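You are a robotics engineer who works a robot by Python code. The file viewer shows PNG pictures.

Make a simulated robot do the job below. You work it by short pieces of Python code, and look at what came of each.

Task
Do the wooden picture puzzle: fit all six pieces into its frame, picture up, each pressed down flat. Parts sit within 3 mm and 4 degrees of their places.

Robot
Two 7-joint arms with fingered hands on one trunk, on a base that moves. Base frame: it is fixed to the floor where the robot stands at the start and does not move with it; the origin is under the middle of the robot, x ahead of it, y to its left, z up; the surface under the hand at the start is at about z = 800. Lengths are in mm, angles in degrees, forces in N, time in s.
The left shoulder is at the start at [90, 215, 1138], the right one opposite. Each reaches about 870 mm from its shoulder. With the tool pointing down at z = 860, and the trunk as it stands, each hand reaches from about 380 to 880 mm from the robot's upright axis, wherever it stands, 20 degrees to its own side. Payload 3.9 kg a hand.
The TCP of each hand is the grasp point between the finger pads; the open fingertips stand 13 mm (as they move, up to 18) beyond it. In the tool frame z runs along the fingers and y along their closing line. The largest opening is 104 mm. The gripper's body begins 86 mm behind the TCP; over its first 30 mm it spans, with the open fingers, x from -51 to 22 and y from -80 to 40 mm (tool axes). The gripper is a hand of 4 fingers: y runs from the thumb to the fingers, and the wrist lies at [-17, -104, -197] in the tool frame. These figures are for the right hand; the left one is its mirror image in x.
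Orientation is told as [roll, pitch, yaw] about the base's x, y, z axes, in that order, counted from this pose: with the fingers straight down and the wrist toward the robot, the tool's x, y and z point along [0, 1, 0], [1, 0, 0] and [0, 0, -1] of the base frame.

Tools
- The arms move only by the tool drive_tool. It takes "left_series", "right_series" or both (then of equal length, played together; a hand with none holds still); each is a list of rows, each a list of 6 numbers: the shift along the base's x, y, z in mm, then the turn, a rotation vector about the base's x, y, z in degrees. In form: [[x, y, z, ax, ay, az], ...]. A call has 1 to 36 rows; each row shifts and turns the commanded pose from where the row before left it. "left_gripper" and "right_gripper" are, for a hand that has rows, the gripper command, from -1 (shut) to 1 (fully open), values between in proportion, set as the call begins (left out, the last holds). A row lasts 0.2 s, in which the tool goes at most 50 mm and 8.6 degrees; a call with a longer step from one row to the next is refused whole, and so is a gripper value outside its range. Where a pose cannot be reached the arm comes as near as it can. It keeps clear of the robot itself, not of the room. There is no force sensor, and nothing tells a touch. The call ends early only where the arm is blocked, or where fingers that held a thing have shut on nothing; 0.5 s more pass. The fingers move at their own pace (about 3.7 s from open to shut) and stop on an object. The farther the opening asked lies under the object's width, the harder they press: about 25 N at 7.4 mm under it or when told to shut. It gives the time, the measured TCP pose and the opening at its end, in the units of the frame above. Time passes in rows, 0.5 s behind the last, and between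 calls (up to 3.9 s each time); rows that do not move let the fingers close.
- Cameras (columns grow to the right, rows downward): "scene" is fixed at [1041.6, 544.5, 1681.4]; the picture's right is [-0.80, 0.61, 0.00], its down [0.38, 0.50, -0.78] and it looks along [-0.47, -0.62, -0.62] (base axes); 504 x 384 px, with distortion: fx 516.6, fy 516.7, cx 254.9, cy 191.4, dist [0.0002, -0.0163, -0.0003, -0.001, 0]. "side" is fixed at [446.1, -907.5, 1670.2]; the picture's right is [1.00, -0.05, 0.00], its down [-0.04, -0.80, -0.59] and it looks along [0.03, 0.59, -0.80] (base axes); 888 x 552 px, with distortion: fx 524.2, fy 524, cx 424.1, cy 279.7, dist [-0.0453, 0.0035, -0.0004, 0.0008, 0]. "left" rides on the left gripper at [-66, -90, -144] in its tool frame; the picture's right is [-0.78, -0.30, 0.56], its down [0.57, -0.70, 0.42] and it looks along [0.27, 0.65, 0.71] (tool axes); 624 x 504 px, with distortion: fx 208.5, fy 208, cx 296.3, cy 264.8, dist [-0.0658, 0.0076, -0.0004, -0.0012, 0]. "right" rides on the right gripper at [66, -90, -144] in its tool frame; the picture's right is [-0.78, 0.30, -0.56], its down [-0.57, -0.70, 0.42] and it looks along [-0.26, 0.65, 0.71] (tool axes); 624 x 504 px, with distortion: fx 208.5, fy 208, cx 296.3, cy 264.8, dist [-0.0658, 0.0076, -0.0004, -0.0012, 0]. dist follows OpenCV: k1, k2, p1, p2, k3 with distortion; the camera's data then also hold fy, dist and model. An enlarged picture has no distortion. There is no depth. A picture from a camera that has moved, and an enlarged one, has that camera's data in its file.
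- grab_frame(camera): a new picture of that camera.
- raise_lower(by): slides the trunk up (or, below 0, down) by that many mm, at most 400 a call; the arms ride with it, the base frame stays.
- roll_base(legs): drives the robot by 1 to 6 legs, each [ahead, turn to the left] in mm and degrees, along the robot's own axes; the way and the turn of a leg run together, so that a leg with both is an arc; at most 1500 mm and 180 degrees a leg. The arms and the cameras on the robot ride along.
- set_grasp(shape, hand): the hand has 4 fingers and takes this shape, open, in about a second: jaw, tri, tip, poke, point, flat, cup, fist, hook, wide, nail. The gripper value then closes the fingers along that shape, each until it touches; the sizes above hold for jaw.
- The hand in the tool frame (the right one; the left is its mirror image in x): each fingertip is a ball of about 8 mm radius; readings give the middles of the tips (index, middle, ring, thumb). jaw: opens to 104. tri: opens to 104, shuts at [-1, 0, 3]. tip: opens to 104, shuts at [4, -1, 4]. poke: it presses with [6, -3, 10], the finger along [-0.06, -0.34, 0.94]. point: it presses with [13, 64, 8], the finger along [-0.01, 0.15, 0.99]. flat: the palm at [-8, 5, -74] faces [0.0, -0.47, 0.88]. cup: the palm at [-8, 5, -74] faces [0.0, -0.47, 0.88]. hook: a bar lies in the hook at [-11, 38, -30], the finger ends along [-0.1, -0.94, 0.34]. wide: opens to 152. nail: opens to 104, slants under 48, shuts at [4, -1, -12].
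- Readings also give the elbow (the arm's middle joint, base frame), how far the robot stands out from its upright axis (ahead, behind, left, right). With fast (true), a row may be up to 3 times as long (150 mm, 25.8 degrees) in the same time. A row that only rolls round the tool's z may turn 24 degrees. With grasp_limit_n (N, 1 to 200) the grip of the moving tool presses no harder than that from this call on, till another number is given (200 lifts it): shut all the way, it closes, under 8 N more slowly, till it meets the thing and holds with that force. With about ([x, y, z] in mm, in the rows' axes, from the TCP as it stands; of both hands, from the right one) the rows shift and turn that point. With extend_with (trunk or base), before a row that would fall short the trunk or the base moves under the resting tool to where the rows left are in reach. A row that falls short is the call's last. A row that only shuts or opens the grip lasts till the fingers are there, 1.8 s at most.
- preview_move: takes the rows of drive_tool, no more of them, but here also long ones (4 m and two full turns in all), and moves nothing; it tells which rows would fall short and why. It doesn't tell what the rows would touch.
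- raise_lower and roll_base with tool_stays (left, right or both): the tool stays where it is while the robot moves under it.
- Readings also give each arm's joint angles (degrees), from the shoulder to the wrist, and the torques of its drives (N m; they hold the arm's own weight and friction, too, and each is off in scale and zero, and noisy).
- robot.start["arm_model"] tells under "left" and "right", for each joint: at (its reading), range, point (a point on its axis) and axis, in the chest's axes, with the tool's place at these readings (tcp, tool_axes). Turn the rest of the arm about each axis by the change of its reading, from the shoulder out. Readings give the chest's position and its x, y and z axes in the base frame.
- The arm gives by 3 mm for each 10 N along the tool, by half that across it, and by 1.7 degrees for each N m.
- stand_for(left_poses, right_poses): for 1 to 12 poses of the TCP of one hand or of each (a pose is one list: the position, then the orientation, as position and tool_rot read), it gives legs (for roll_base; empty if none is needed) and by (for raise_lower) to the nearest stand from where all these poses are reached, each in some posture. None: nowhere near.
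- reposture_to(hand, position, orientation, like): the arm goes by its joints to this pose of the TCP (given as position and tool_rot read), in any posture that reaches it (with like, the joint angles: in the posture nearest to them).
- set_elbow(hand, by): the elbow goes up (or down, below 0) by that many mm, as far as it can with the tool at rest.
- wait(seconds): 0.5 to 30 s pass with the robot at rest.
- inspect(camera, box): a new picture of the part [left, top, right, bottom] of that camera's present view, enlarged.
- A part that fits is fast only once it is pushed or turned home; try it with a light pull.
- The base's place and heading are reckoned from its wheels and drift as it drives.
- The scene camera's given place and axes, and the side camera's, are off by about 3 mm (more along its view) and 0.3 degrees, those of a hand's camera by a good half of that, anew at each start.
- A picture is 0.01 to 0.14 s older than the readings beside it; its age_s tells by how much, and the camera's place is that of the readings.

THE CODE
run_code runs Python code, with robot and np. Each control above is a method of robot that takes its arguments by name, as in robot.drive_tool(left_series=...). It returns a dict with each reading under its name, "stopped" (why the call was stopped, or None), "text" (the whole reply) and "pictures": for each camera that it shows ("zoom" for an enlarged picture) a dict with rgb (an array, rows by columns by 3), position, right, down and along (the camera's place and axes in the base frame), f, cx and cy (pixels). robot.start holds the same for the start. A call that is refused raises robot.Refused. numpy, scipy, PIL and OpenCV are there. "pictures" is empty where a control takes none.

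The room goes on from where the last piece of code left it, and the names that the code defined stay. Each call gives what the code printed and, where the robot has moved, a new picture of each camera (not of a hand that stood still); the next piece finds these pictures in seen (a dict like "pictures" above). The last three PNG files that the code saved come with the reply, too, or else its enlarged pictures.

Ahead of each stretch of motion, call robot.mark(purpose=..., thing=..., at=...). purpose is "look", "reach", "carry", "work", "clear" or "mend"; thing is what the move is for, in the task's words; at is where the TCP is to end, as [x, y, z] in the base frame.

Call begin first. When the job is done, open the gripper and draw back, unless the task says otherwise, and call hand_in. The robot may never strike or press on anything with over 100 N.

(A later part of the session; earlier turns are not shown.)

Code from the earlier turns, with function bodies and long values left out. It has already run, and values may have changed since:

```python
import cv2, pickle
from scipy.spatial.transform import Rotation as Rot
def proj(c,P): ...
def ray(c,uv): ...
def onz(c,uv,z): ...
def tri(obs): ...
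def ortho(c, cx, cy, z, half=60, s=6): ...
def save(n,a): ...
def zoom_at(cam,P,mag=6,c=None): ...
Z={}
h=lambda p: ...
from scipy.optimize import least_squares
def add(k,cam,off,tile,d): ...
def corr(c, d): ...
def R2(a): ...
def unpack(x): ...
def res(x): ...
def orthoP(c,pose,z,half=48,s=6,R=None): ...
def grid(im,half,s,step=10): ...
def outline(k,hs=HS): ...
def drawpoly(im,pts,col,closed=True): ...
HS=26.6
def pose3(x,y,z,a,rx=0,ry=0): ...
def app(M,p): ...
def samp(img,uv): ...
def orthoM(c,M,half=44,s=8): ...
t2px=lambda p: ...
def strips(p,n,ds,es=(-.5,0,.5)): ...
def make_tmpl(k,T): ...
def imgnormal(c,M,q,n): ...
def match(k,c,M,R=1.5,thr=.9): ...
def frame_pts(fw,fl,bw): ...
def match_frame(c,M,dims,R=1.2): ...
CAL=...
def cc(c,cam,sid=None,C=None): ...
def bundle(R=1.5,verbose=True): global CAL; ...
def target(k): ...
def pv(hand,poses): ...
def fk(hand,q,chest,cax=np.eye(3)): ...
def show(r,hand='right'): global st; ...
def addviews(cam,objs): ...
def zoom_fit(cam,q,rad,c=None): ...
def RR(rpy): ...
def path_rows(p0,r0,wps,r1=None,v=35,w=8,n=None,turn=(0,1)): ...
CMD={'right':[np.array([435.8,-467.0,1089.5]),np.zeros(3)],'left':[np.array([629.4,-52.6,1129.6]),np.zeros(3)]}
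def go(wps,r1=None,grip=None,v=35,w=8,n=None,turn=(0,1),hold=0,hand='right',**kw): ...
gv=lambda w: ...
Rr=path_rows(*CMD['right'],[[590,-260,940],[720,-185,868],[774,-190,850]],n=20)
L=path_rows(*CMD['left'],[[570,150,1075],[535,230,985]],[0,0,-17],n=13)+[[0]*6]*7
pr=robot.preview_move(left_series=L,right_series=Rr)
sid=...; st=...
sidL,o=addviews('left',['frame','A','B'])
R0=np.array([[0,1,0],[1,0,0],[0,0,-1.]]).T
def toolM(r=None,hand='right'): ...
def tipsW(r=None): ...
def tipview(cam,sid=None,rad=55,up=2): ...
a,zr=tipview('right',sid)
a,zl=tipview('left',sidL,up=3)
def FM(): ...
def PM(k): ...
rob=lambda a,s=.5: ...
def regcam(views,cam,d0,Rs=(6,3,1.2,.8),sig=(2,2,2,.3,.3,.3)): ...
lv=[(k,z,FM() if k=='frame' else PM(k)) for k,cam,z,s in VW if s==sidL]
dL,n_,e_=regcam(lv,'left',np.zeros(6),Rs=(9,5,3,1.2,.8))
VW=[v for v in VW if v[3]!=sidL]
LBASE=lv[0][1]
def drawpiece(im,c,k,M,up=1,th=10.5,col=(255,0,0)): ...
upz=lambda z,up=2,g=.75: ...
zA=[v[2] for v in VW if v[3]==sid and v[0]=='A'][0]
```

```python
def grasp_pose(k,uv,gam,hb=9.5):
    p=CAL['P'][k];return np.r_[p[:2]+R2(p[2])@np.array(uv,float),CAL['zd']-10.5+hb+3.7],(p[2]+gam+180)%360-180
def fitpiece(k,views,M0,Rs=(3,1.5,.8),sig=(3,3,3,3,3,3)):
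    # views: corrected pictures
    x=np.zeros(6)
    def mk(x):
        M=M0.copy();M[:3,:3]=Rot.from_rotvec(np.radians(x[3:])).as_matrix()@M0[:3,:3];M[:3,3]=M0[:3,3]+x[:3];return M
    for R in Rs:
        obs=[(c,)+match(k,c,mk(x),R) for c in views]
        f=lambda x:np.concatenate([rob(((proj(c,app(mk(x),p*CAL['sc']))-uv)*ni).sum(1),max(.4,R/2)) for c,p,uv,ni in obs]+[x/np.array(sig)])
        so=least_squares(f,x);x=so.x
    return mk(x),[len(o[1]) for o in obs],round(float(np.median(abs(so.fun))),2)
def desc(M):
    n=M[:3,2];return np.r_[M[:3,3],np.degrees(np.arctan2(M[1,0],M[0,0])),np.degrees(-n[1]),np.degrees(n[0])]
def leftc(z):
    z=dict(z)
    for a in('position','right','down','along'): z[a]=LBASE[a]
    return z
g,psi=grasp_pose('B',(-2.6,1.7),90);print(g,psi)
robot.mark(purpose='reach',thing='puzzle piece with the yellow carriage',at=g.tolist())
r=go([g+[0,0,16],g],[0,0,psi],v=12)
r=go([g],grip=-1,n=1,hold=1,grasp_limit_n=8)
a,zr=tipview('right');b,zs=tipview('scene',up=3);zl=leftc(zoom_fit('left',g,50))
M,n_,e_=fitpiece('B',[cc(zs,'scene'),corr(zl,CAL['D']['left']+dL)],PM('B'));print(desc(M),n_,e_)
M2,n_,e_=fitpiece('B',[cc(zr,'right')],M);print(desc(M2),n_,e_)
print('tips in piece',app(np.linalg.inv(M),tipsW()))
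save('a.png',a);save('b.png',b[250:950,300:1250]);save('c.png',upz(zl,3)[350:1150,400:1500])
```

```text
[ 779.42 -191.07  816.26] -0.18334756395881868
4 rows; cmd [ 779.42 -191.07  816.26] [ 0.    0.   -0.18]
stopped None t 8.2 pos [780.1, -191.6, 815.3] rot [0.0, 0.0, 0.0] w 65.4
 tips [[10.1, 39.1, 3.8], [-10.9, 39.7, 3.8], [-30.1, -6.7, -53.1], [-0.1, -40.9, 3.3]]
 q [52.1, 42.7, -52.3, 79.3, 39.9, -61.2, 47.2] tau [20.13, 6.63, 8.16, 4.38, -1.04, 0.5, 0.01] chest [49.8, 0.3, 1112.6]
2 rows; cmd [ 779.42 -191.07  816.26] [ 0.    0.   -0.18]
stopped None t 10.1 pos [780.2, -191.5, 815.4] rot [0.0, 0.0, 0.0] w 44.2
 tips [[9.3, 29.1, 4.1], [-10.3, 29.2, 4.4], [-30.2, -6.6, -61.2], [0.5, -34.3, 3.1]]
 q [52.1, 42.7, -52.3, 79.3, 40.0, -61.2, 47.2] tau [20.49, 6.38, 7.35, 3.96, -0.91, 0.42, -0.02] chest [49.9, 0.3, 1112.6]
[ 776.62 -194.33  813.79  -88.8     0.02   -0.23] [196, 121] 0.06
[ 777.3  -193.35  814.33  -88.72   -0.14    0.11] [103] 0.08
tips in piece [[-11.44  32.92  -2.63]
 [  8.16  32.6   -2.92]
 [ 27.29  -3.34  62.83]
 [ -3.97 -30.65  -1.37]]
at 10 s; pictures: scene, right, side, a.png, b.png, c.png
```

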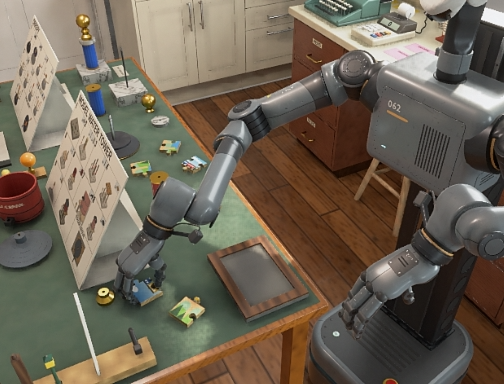

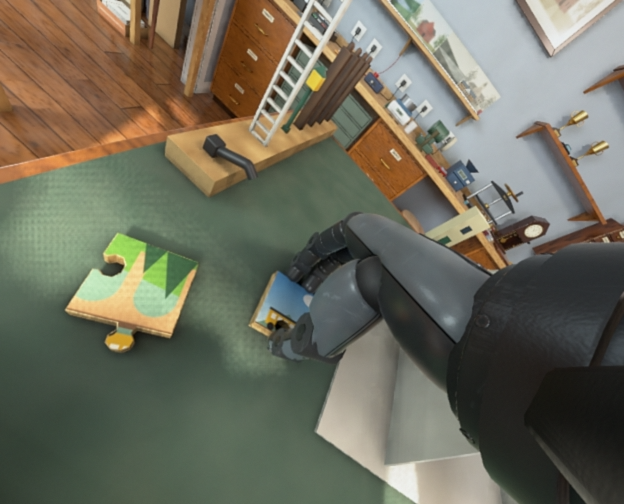

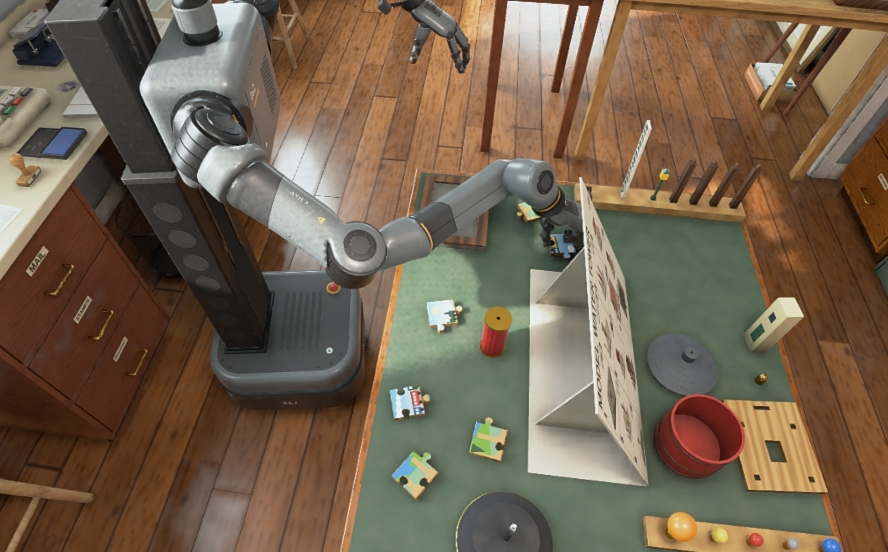

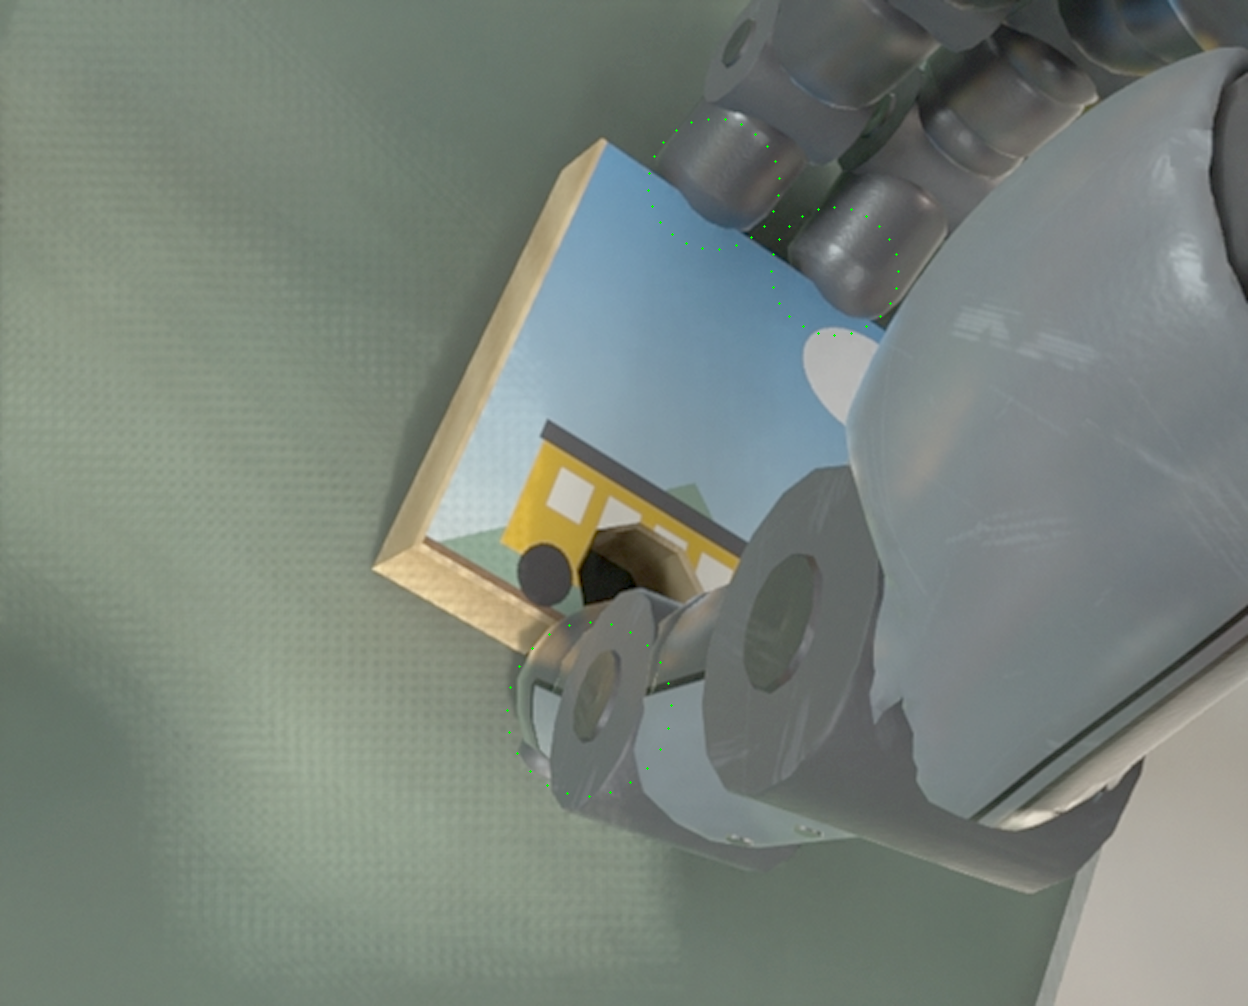

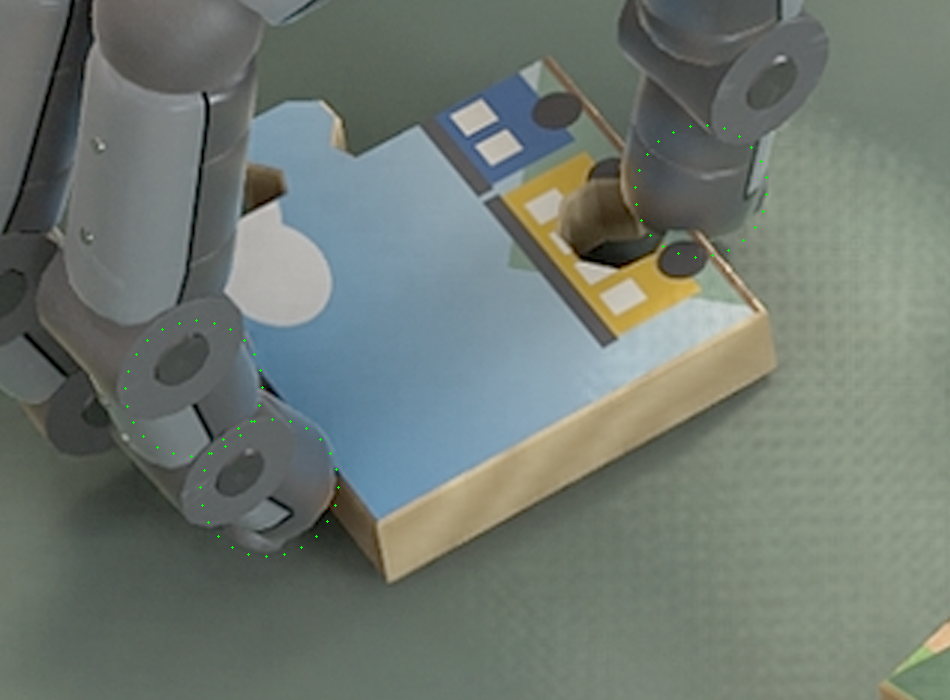

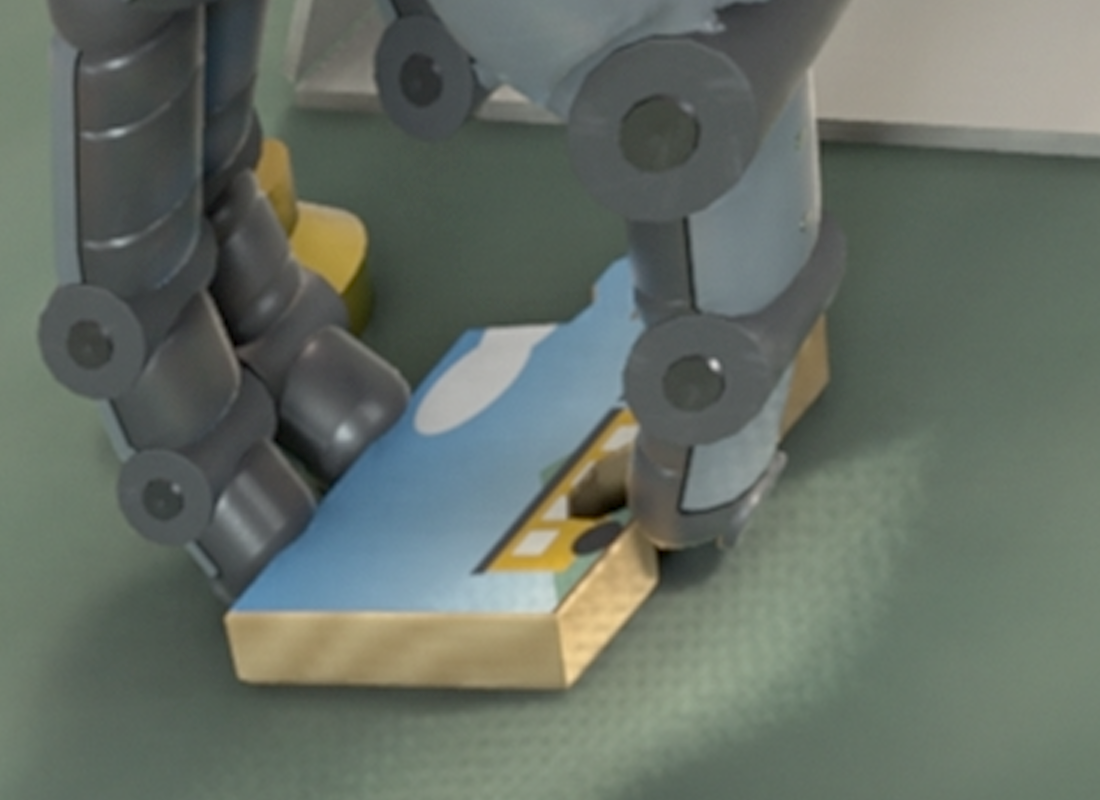

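```python
def cmdM():
    M=np.eye(4);M[:3,:3]=RR(CMD['right'][1]).as_matrix()@R0;M[:3,3]=CMD['right'][0];return M
def hand_for(Mnow,Mt,tilt=True):
    if not tilt:
        d=desc(Mnow);Mnow=pose3(*d[:4])
    T=Mt@np.linalg.inv(Mnow)@cmdM();return T[:3,3],Rot.from_matrix(T[:3,:3]@R0.T).as_euler('xyz',degrees=True)
def TMx(k,hz,du=0,dv=0,da=0):
    t=target(k);xy=t[:2]+R2(t[2])@np.array([du,dv]);return pose3(*xy,CAL['zf']+10.5+hz,t[2]+da)
def rel(k,M):
    # pose of a piece from its place: u (right), v (far), bottom over the rim's top, turn, tilts
    return desc(np.linalg.inv(TMx(k,0))@M)
PLACED={}
def measure(k,M0,pics=True,Rs=(3,1.5,.8),hand=True):
    global LV
    q=M0[:3,3];V={}
    for cam in('side','scene'): V[cam]=cc(zoom_fit(cam,q,50),cam)
    V['left']=corr(leftc(zoom_fit('left',q,50)),CAL['D']['left']+dL)
    M,n_,e_=fitpiece(k,list(V.values()),M0,Rs);print(k,'fixed',desc(M),'rel',rel(k,M),n_,e_)
    if hand:
        c=robot.grab_frame(camera='right')['pictures']['right'];zr=zoom_fit('right',q,50,c);zf=zoom_fit('right',FM()[:3,3],120,c)
        try:
            d,n2,e2=regcam([('frame',zf,FM())],'right',np.zeros(6),Rs=(2,1.2,.7),sig=(1,1,1,.15,.15,.15))
            V['right']=corr(zr,CAL['D']['right']+d);print(' handcam',d,n2,e2)
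            M,n_,e_=fitpiece(k,list(V.values()),M,(1.5,.8));print(k,'all  ',desc(M),'rel',rel(k,M),n_,e_)
        except Exception as e: print('handcam failed',e)
    LV=V
    if pics:
        t=[]
        for cam,c in V.items():
            a=np.linspace(0,6.28,12);uv=proj(c,M[:3,3]+50*np.stack([np.cos(a),np.sin(a),0*a-.1],1));m=uv.mean(0);up=float(np.clip(780/np.ptp(uv[:,0]),1.3,3.5));up=round(up*4)/4
            im=drawpiece(upz(c,up),c,k,M,up);t.append(cv2.getRectSubPix(im,(800,620),(float(round(m[0]*up))+.5,float(round(m[1]*up))+.5)))
        if len(t)<4:t.append(t[0]*0)
        save('a.png',np.vstack([np.hstack(t[:2]),np.hstack(t[2:])]))
    return M
Hh=np.linalg.inv(cmdM())@M
p,rp=hand_for(M,TMx('B',4),tilt=False);print(p,rp)
robot.mark(purpose='carry',thing='puzzle piece with the yellow carriage',at=(p-[0,0,5]).tolist())
p0=CMD['right'][0]
r=go([p0+[-2,3,16],p0+[-40,38,36],p+[22,-18,20],p],rp,v=28)
M=measure('B',cmdM()@Hh)
```

```text
[596.59 -33.27 835.25] [  0.     0.   -11.51]
17 rows; cmd [596.59 -33.27 835.25] [  0.     0.   -11.51]
stopped None t 13.8 pos [596.4, -33.6, 834.0] rot [-0.2, 0.2, -11.6] w 37.8
 tips [[8.5, 25.1, 4.2], [-10.8, 24.4, 3.5], [-29.9, -3.5, -64.7], [0.3, -31.1, 2.8]]
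 q [46.2, 35.8, -60.6, 114.5, 21.1, -96.2, 84.7] tau [16.02, 1.98, 7.48, 4.92, -1.15, 0.01, -0.02] chest [49.9, 0.3, 1112.6]
B fixed [590.77 -33.71 833.6  -99.81  -1.53  -6.43] rel [-1.74 -2.79  4.82  0.31  6.6  -0.37] [14, 186, 10] 0.07
 handcam [ 0.68  1.08  0.63  0.01 -0.01 -0.07] [142] 0.21768540075364762
B all   [588.84 -36.13 829.93 -99.7   -1.86  -6.16] rel [ 0.98 -4.26  1.15  0.43  6.39 -0.75] [116, 186, 99, 90] 0.13
at 14 s; pictures: scene, right, side, a.png
```

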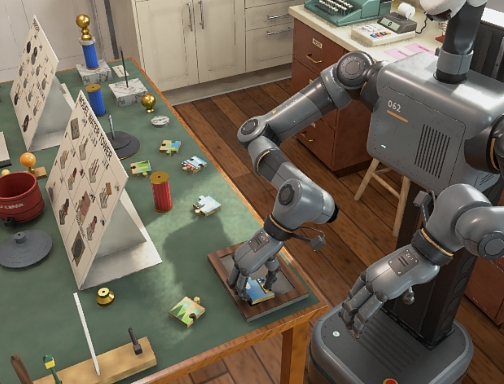

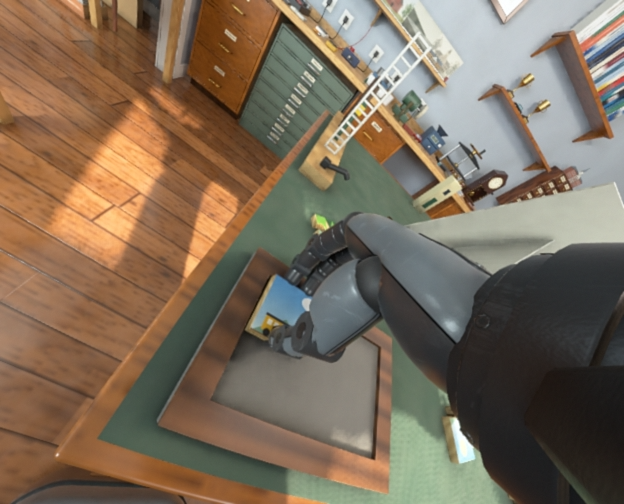

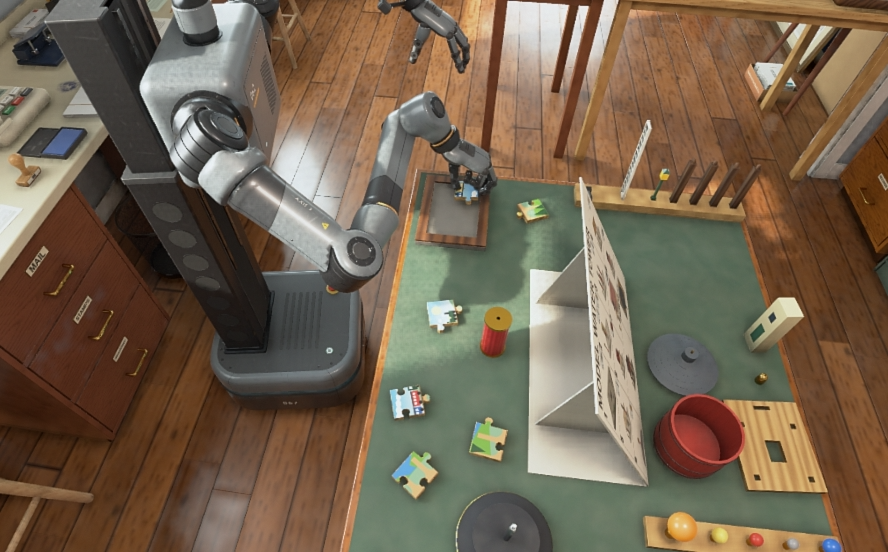

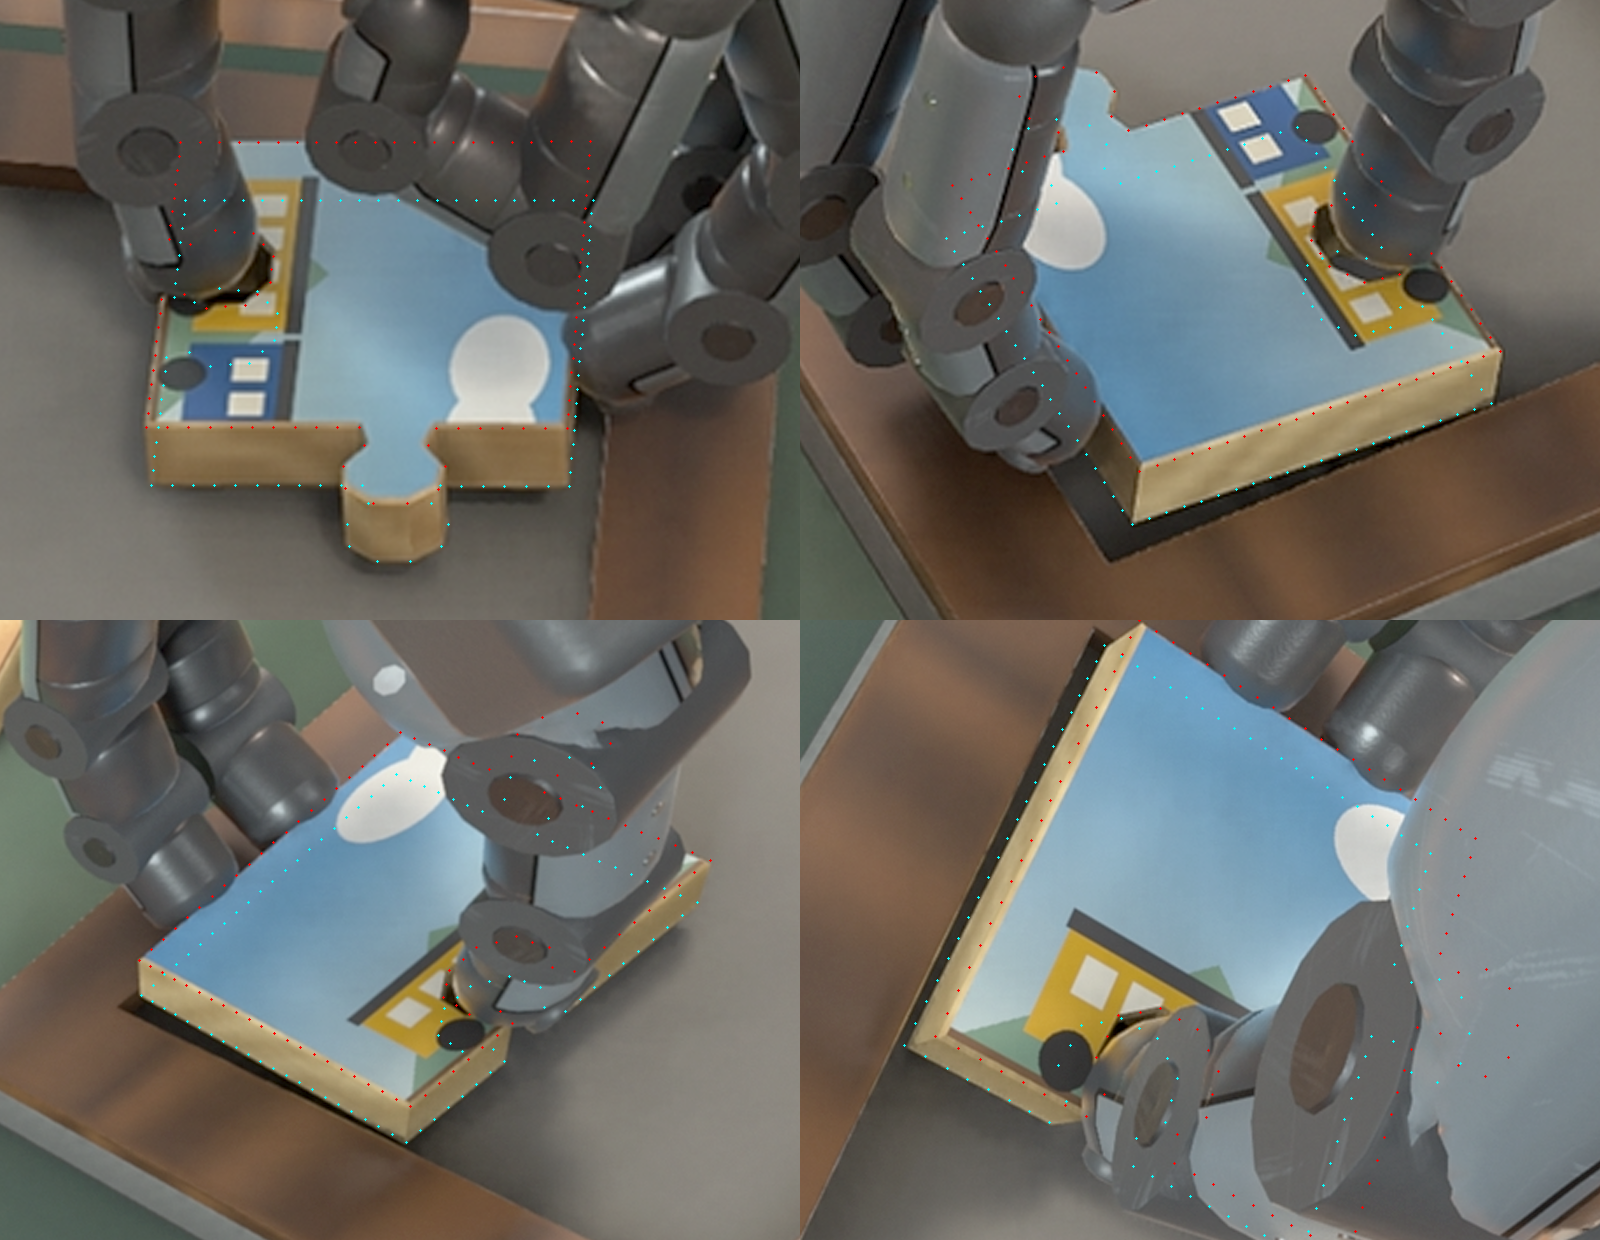

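```python
M=measure('B',M,Rs=(4,2,1.5,.8))
print(robot.grab_frame(camera='side')['text'])
o=outline('B',HS);print(app(np.linalg.inv(TMx('B',-10.5))@M,np.array([[-HS,-HS,-10.5],[HS,-HS,-10.5],[HS,HS,-10.5],[-HS,HS,-10.5]])))
print(app(np.linalg.inv(TMx('B',-10.5)),tipsW()))
# depth of the recess from the first side picture
c=cc(Z['frame','side'],'side');zs_=np.arange(-7,2,.1)
q=np.stack([app(FM(),np.stack([np.full_like(zs_,x),np.full_like(zs_,CAL['dims'][1]),zs_],1)) for x in np.linspace(-40,40,30)])
I=samp(c['rgb'],proj(c,q)).mean(0);g_=np.linalg.norm(np.gradient(I,axis=0),axis=1);print([(round(zs_[i],1),round(g_[i],1)) for i in range(1,len(g_)-1) if g_[i]>g_[i-1] and g_[i]>g_[i+1] and g_[i]>2])
```

```text
B fixed [588.86 -36.09 829.85 -99.66  -1.86  -6.08] rel [ 0.94 -4.25  1.06  0.46  6.31 -0.76] [176, 187, 99] 0.17
 handcam [ 0.76  1.15  0.66  0.02 -0.01 -0.06] [141] 0.223613878637725
B all   [588.85 -36.15 829.88 -99.67  -1.81  -6.12] rel [ 1.   -4.25  1.1   0.45  6.34 -0.71] [176, 186, 99, 92] 0.17
taken
[[-25.22 -29.73  -2.13]
 [ 27.97 -29.31  -1.43]
 [ 27.48  23.56   4.46]
 [-25.72  23.14   3.75]]
[[-10.68  28.03  11.4 ]
 [  8.59  26.84  12.17]
 [ 26.74  -1.3   80.53]
 [ -3.93 -28.36  13.03]]
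[(np.float64(-4.4), np.float32(6.6)), (np.float64(-0.1), np.float32(10.6))]
at 14 s; pictures: a.png
```

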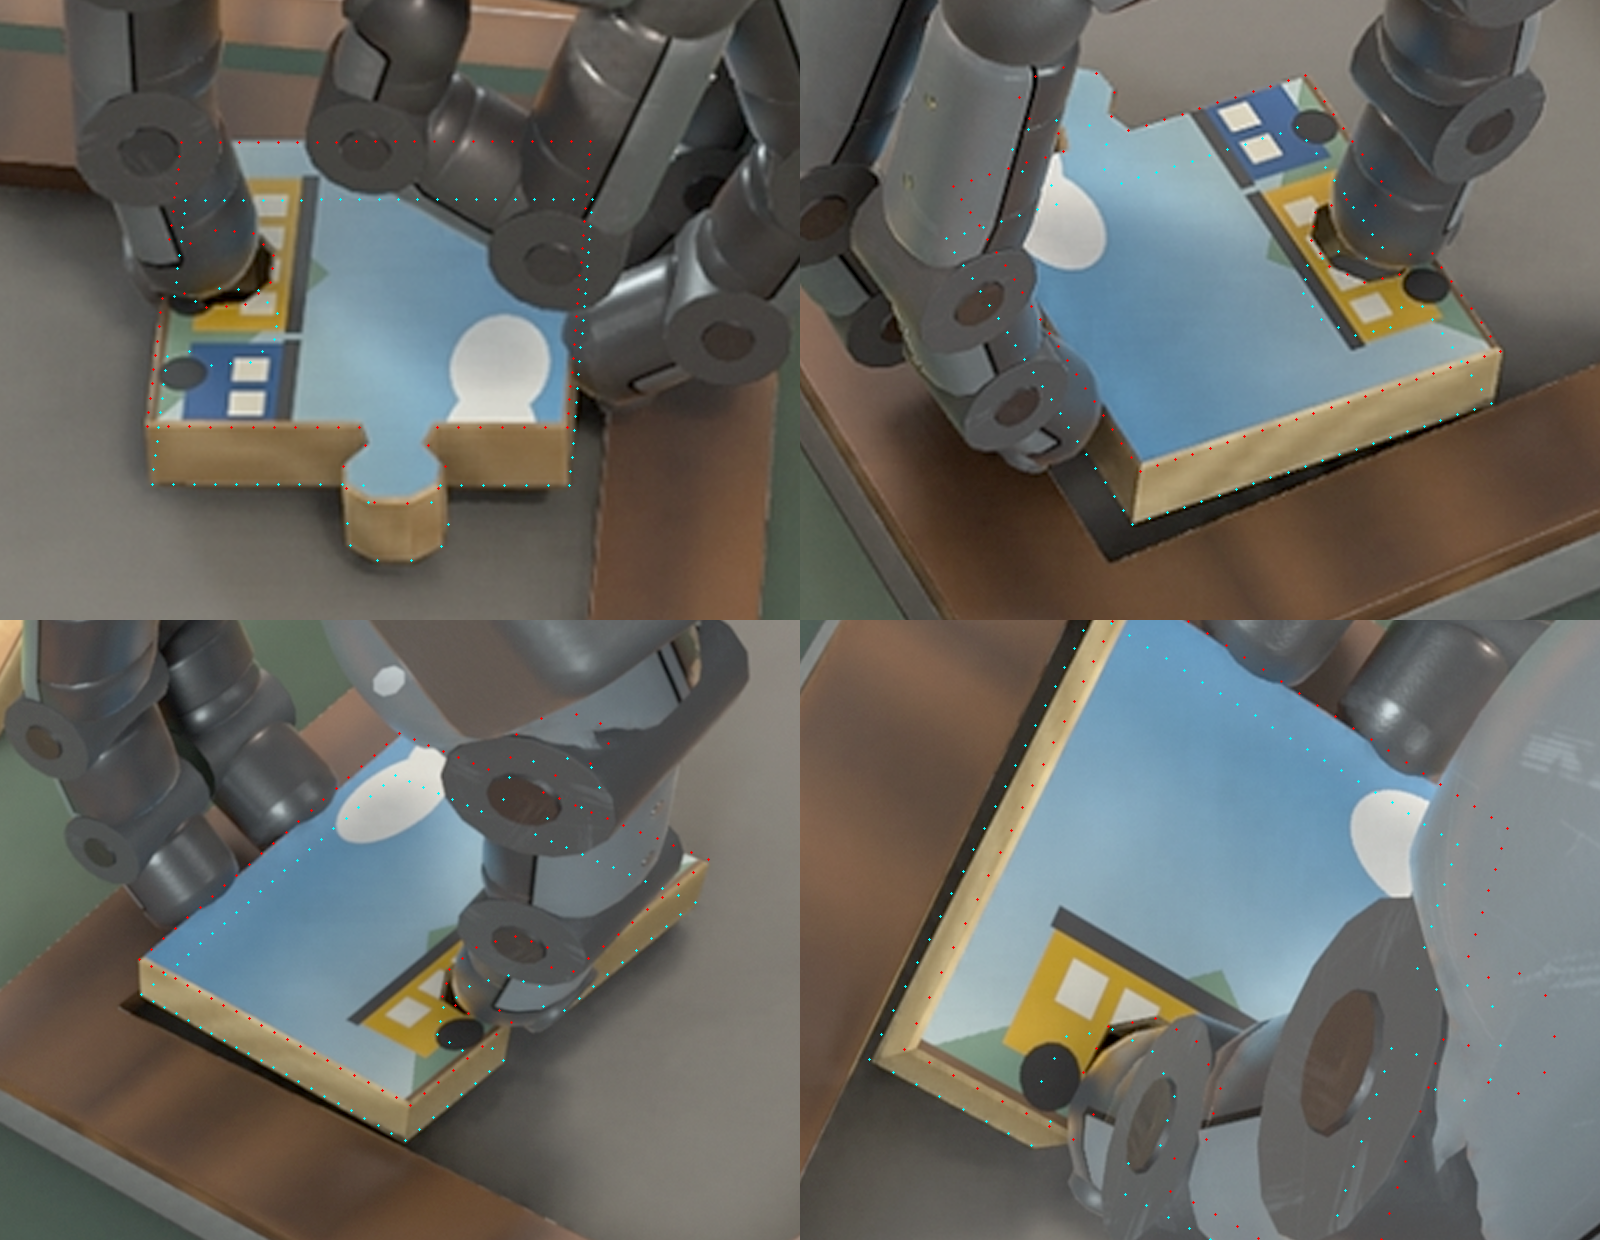

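```python
def nudge(du,dv,dz,da=0,about=None):
    th=CAL['F'][2]-90;p=CMD['right'][0].copy();rp=CMD['right'][1].copy()
    if about is not None: p[:2]=about[:2]+R2(da)@(p[:2]-about[:2])
    p[:2]+=R2(th)@np.array([du,dv]);p[2]+=dz;rp[2]+=da;return p,rp
def corners(k,M): return app(np.linalg.inv(TMx(k,-10.5))@M,np.array([[-HS,-HS,-10.5],[HS,-HS,-10.5],[HS,HS,-10.5],[-HS,HS,-10.5]]))
Hh=np.linalg.inv(cmdM())@M
p,rp=nudge(-1.0,2.7,-2.1,-.45,M[:3,3])
r=go([p],rp,n=2)
M=measure('B',cmdM()@Hh,Rs=(4,2,1.5,.8));print(corners('B',M))
```

```text
2 rows; cmd [599.45 -32.82 833.15] [  0.     0.   -11.96]
stopped None t 14.5 pos [598.2, -32.3, 831.8] rot [-0.1, 0.3, -11.9] w 37.7
 tips [[8.5, 25.1, 4.2], [-10.8, 24.4, 3.5], [-29.9, -3.5, -64.7], [-0.8, -30.5, 3.1]]
 q [46.4, 35.2, -60.7, 113.6, 21.1, -96.1, 84.9] tau [15.89, 2.33, 6.97, 5.09, -1.11, 0.14, 0.06] chest [50.1, 1.9, 1113.1]
B fixed [591.46 -35.32 828.16 -99.66  -1.3   -6.11] rel [-0.28 -1.83 -0.62  0.46  6.25 -0.21] [176, 187, 97] 0.15
 handcam [ 1.    1.17 -0.04 -0.01  0.01 -0.04] [136] 0.22686384982182134
B all   [591.42 -35.34 828.14 -99.58  -1.38  -6.11] rel [-0.25 -1.86 -0.65  0.54  6.26 -0.29] [175, 187, 97, 92] 0.18
[[-26.53 -27.41  -3.65]
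 [ 26.67 -26.9   -3.32]
 [ 26.13  25.98   2.48]
 [-27.06  25.47   2.16]]
at 15 s; pictures: scene, side, a.png
```

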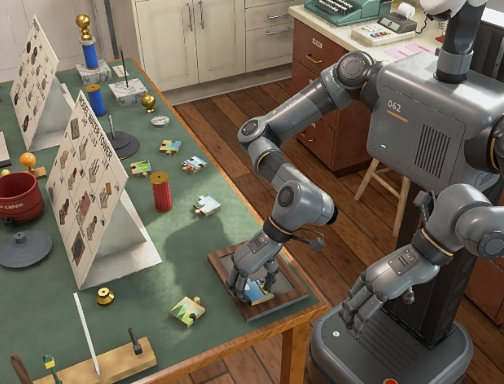

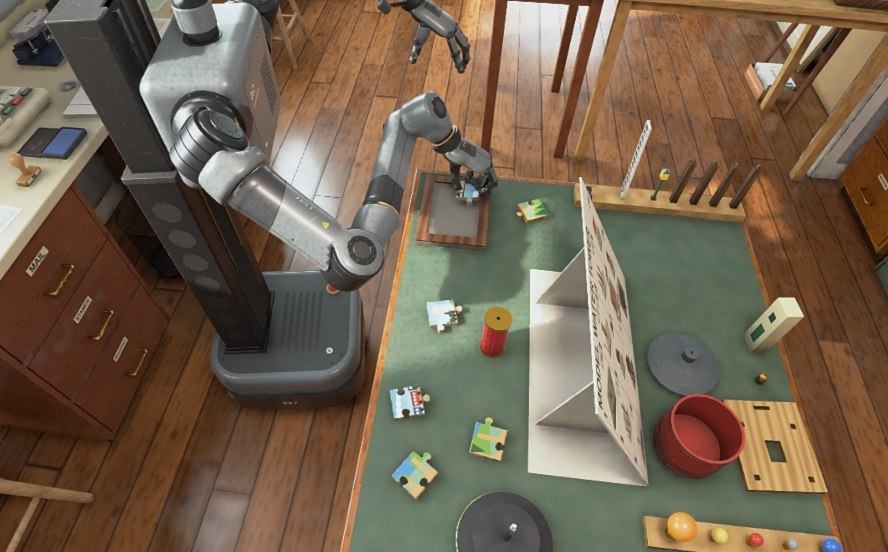

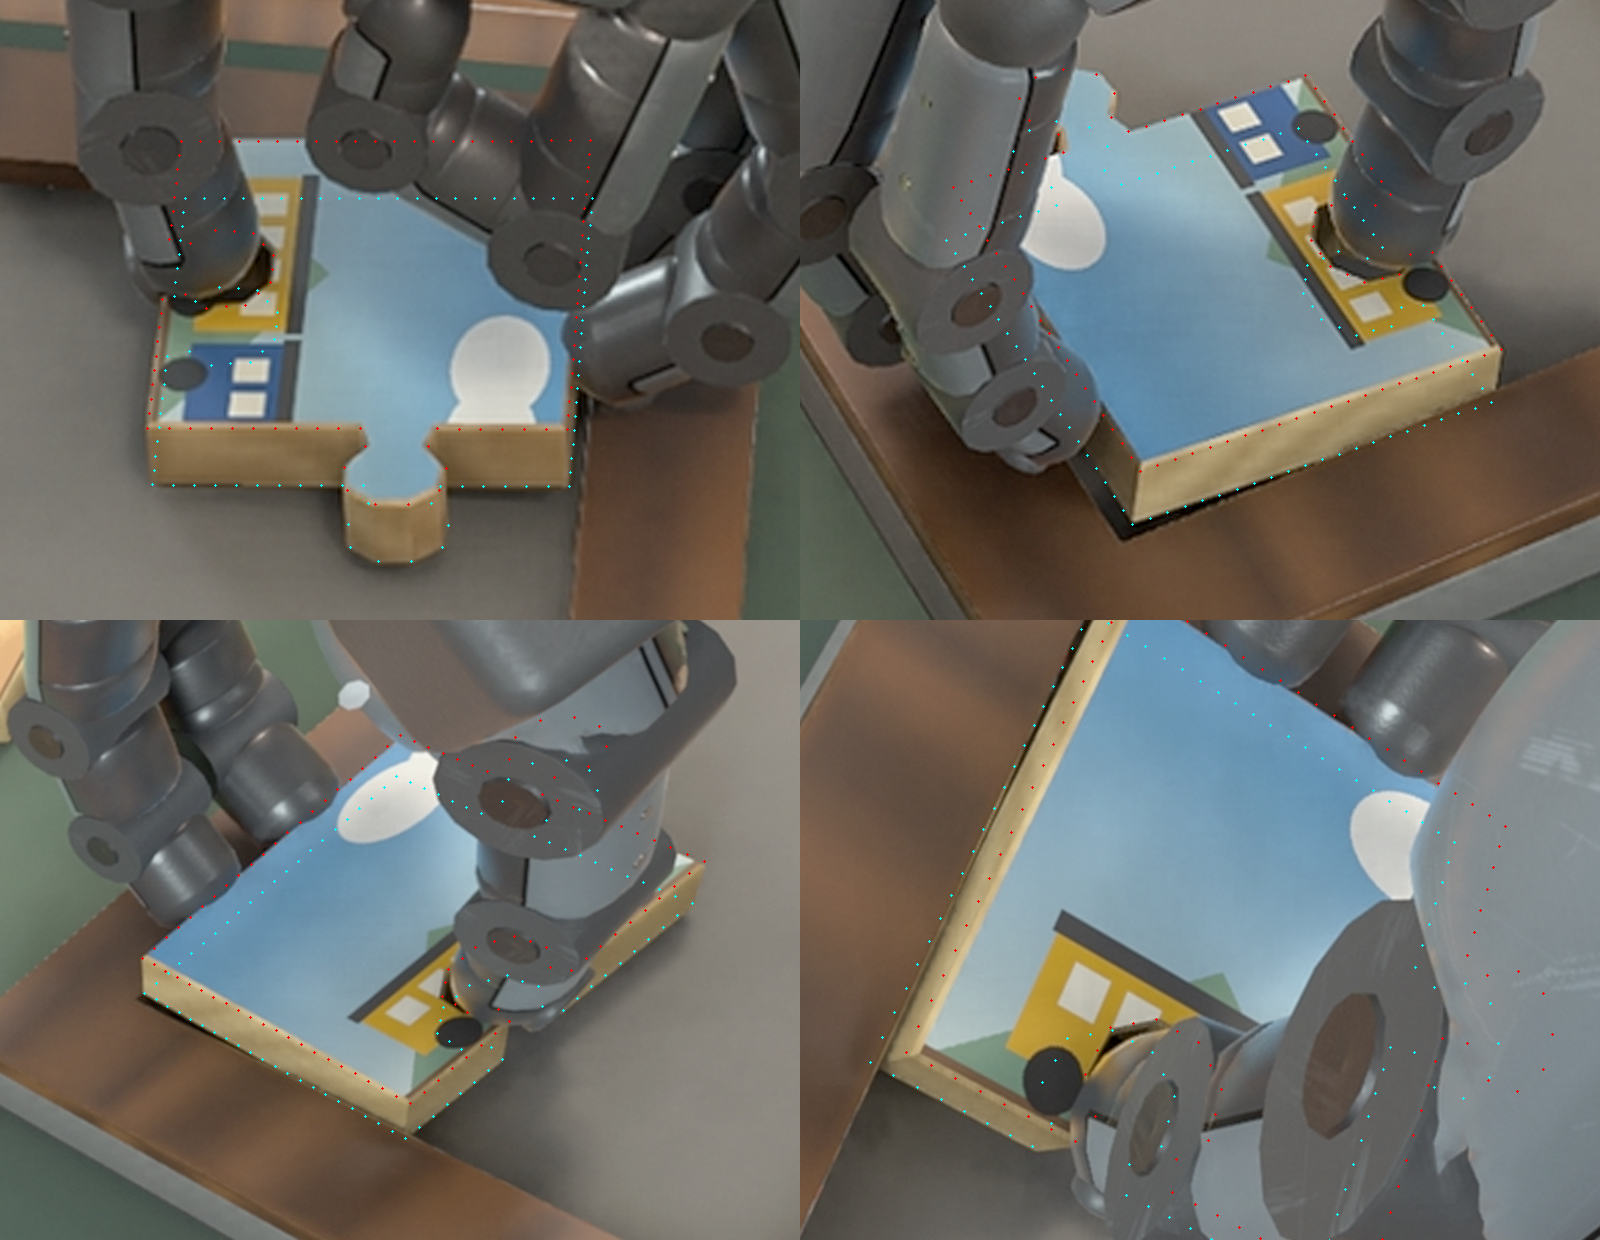

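```python
p,rp=nudge(.25,.35,-.8)
r=go([p],rp,n=1,grip=gv(62),hold=3)
M=measure('B',TMx('B',-4.3),Rs=(4,2,1.5,.8));print(corners('B',M));print(app(np.linalg.inv(TMx('B',-10.5)),tipsW()))
```

```text
4 rows; cmd [599.75 -33.13 832.35] [  0.     0.   -11.96]
stopped None t 16.5 pos [598.3, -33.1, 832.3] rot [-0.1, 0.2, -12.0] w 61.4
 tips [[9.9, 38.0, 4.7], [-11.1, 38.2, 4.5], [-29.4, -6.7, -54.2], [-0.6, -39.9, 2.8]]
 q [46.4, 35.3, -60.8, 113.4, 21.0, -95.9, 84.8] tau [16.21, 2.36, 7.18, 5.12, -1.17, 0.02, 0.0] chest [50.4, 2.0, 1113.0]
B fixed [ 592.95  -35.61  825.45 -100.05   -0.12    0.18] rel [-0.25 -0.31 -3.33  0.08 -0.15 -0.15] [200, 199, 119] 0.16
 handcam [ 1.44  0.64  0.57  0.    0.06 -0.07] [145] 0.1322905781190671
B all   [ 592.95  -35.66  825.48 -100.07   -0.09    0.13] rel [-0.21 -0.3  -3.3   0.05 -0.12 -0.11] [200, 198, 120, 109] 0.16
[[-26.76 -26.94  -3.3 ]
 [ 26.44 -26.89  -3.2 ]
 [ 26.39  26.31  -3.31]
 [-26.81  26.26  -3.41]]
[[-12.31  42.8    9.17]
 [  8.68  42.32   9.4 ]
 [ 25.41  -2.95  68.29]
 [ -4.37 -35.39  11.36]]
at 17 s; pictures: scene, right, side, a.png
```

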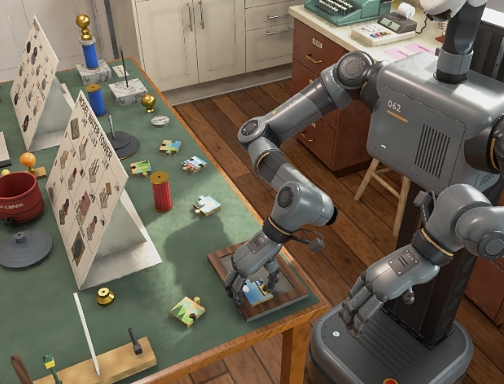

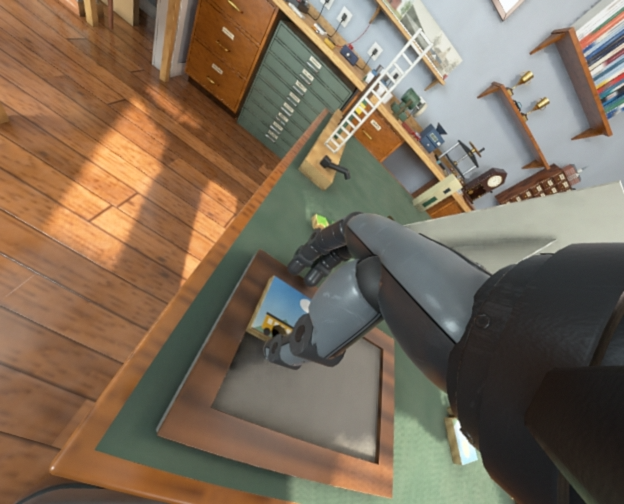

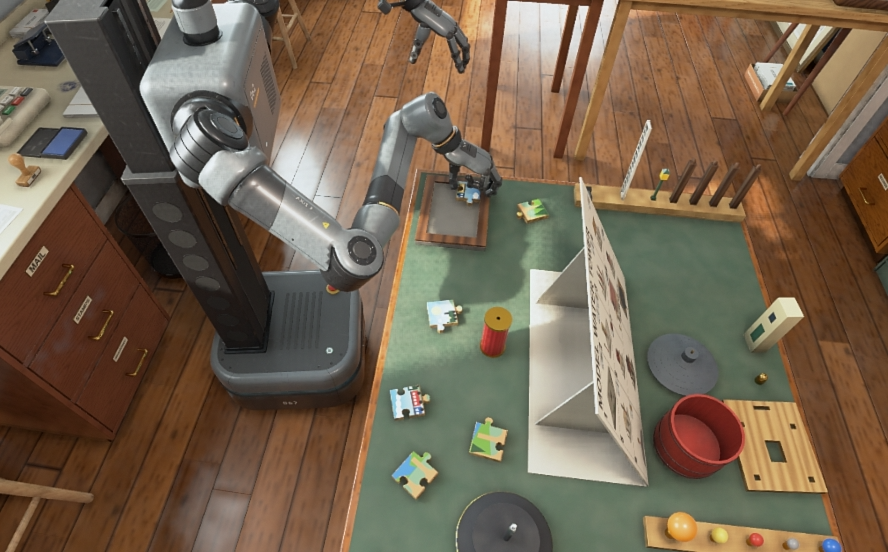

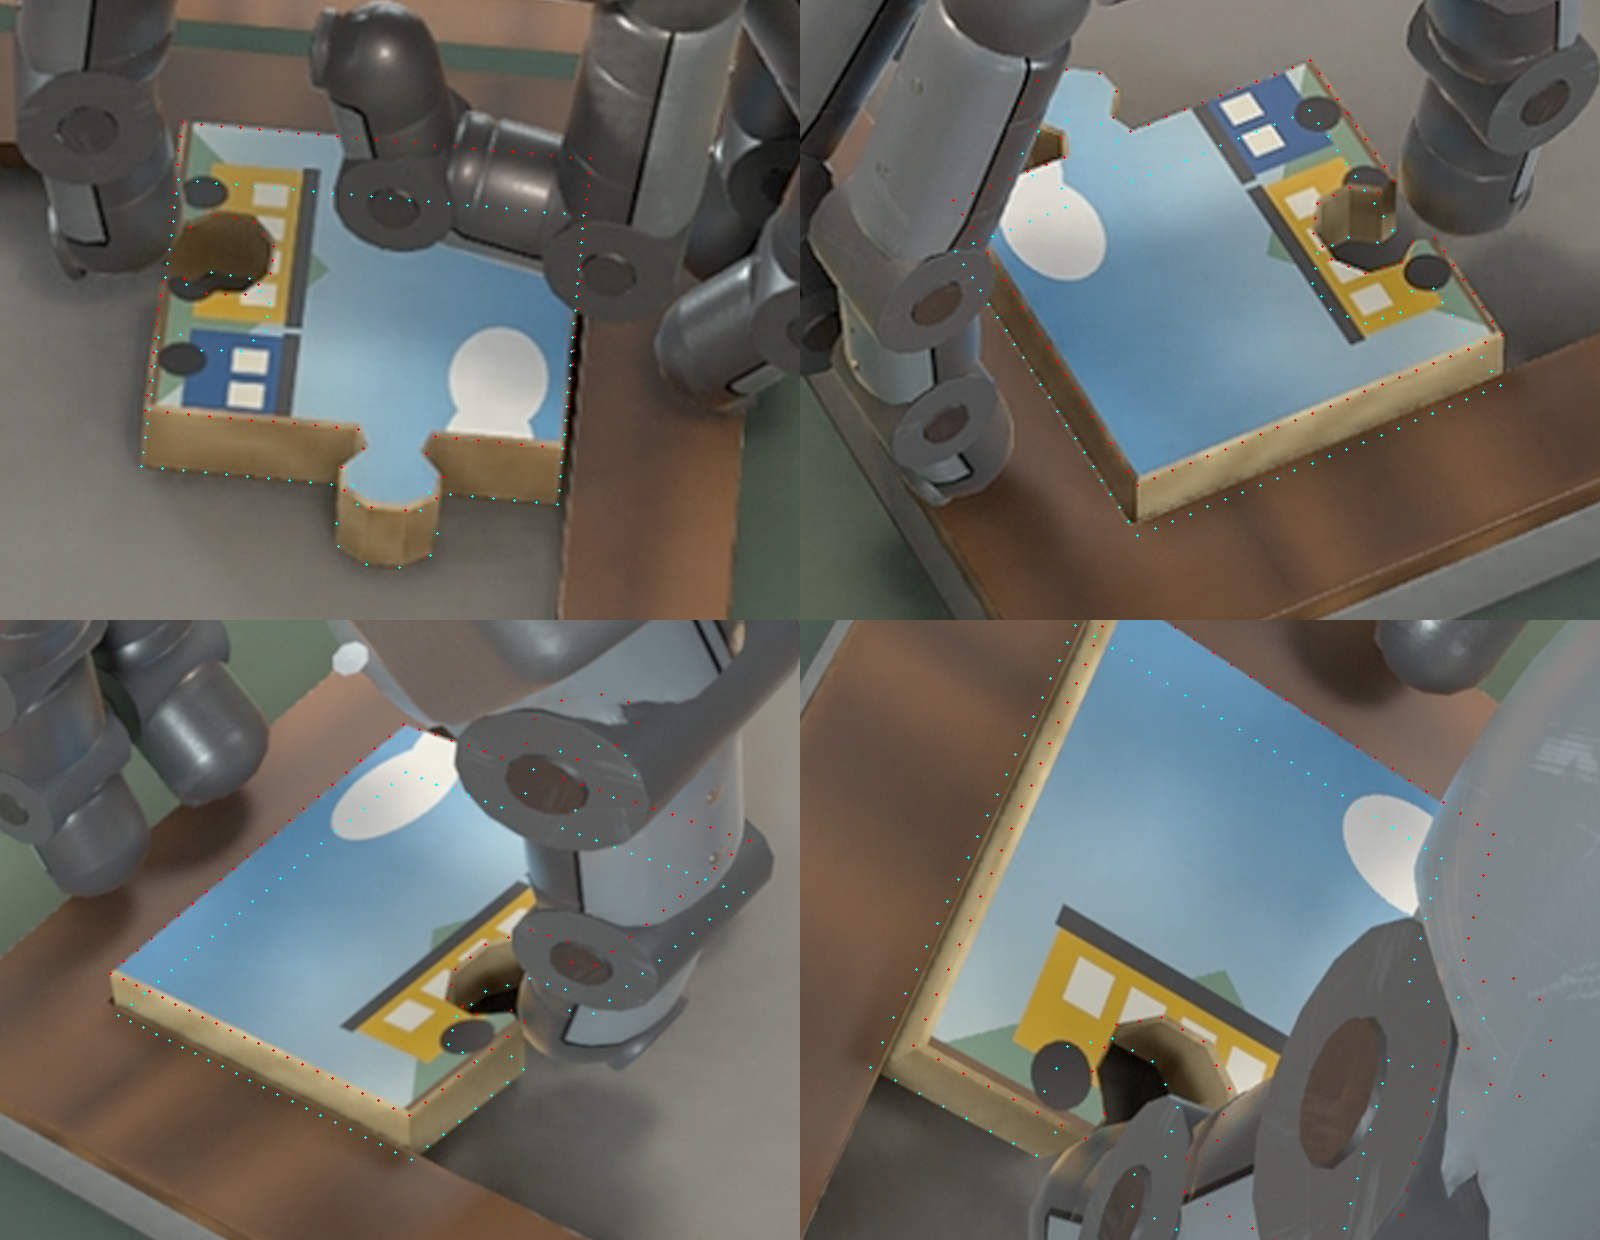

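```python
def force(r0,r1):
    pts,axs,tcp,_=fk('right',r1['right_joint angles'],r1['chest position'])
    J=np.cross(axs,(tcp-pts)/1000);dt=np.array(r1['right_joint torques'])-r0['right_joint torques'];w=np.array([1,1,1,1,3,3,3.])
    return np.linalg.lstsq(J*w[:,None],dt*w,rcond=None)[0]
c0=app(M,[0,1.5,0]);off=np.array([1.2,0,0])
robot.mark(purpose='work',thing='puzzle piece with the yellow carriage',at=[c0[0],c0[1],835])
r=go([CMD['right'][0]+[-2,0,11]],n=2)
r0=go([np.r_[c0[:2],842]+off],grip=gv(8),n=8)
r1=go([np.r_[c0[:2],832.5]+off],n=4)
print('force',force(r0,r1))
M=measure('B',M,hand=False);print(corners('B',M))
```

```text
2 rows; cmd [597.75 -33.13 843.35] [  0.     0.   -11.96]
stopped None t 17.4 pos [597.5, -33.3, 842.8] rot [-0.1, 0.2, -11.9] w 61.4
 tips [[9.9, 38.0, 4.7], [-11.1, 38.2, 4.5], [-29.4, -6.7, -54.2], [-0.6, -39.9, 2.8]]
 q [46.8, 35.3, -59.8, 114.5, 21.8, -97.4, 84.5] tau [16.75, 2.26, 7.41, 4.61, -1.07, 0.05, -0.09] chest [50.4, 2.1, 1113.0]
8 rows; cmd [595.63 -35.92 842.  ] [  0.     0.   -11.96]
stopped None t 20.3 pos [594.6, -36.0, 843.0] rot [-0.1, 0.2, -12.0] w 6.1
 tips [[8.5, 11.9, 4.3], [-10.5, 11.6, 4.6], [-29.4, -6.7, -54.2], [1.0, -13.9, 3.1]]
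 q [46.3, 35.9, -59.7, 115.3, 21.6, -97.5, 84.5] tau [16.23, 2.55, 7.21, 5.22, -1.13, 0.05, -0.07] chest [50.4, 2.0, 1113.0]
4 rows; cmd [595.63 -35.92 832.5 ] [  0.     0.   -11.96]
stopped None t 21.6 pos [595.8, -36.0, 837.3] rot [0.2, -0.2, -11.9] w 6.6
 tips [[8.5, 11.9, 4.3], [-10.5, 11.6, 4.6], [-29.4, -6.7, -54.2], [-1.4, -12.7, 2.2]]
 q [45.7, 35.8, -60.1, 114.9, 20.6, -96.4, 84.8] tau [11.88, 2.38, 4.38, 3.94, 0.17, 0.0, -0.13] chest [48.4, 0.1, 1112.3]
force [-0.37  0.67 -8.38]
B fixed [ 593.19  -35.27  825.56 -100.07    1.07   -0.25] rel [-0.63 -0.13 -3.22  0.05  0.06  1.1 ] [102, 84, 133] 0.29
[[-27.4  -26.75  -2.73]
 [ 25.79 -26.7   -3.75]
 [ 25.74  26.5   -3.7 ]
 [-27.45  26.45  -2.68]]
at 22 s; pictures: scene, right, side, a.png
```

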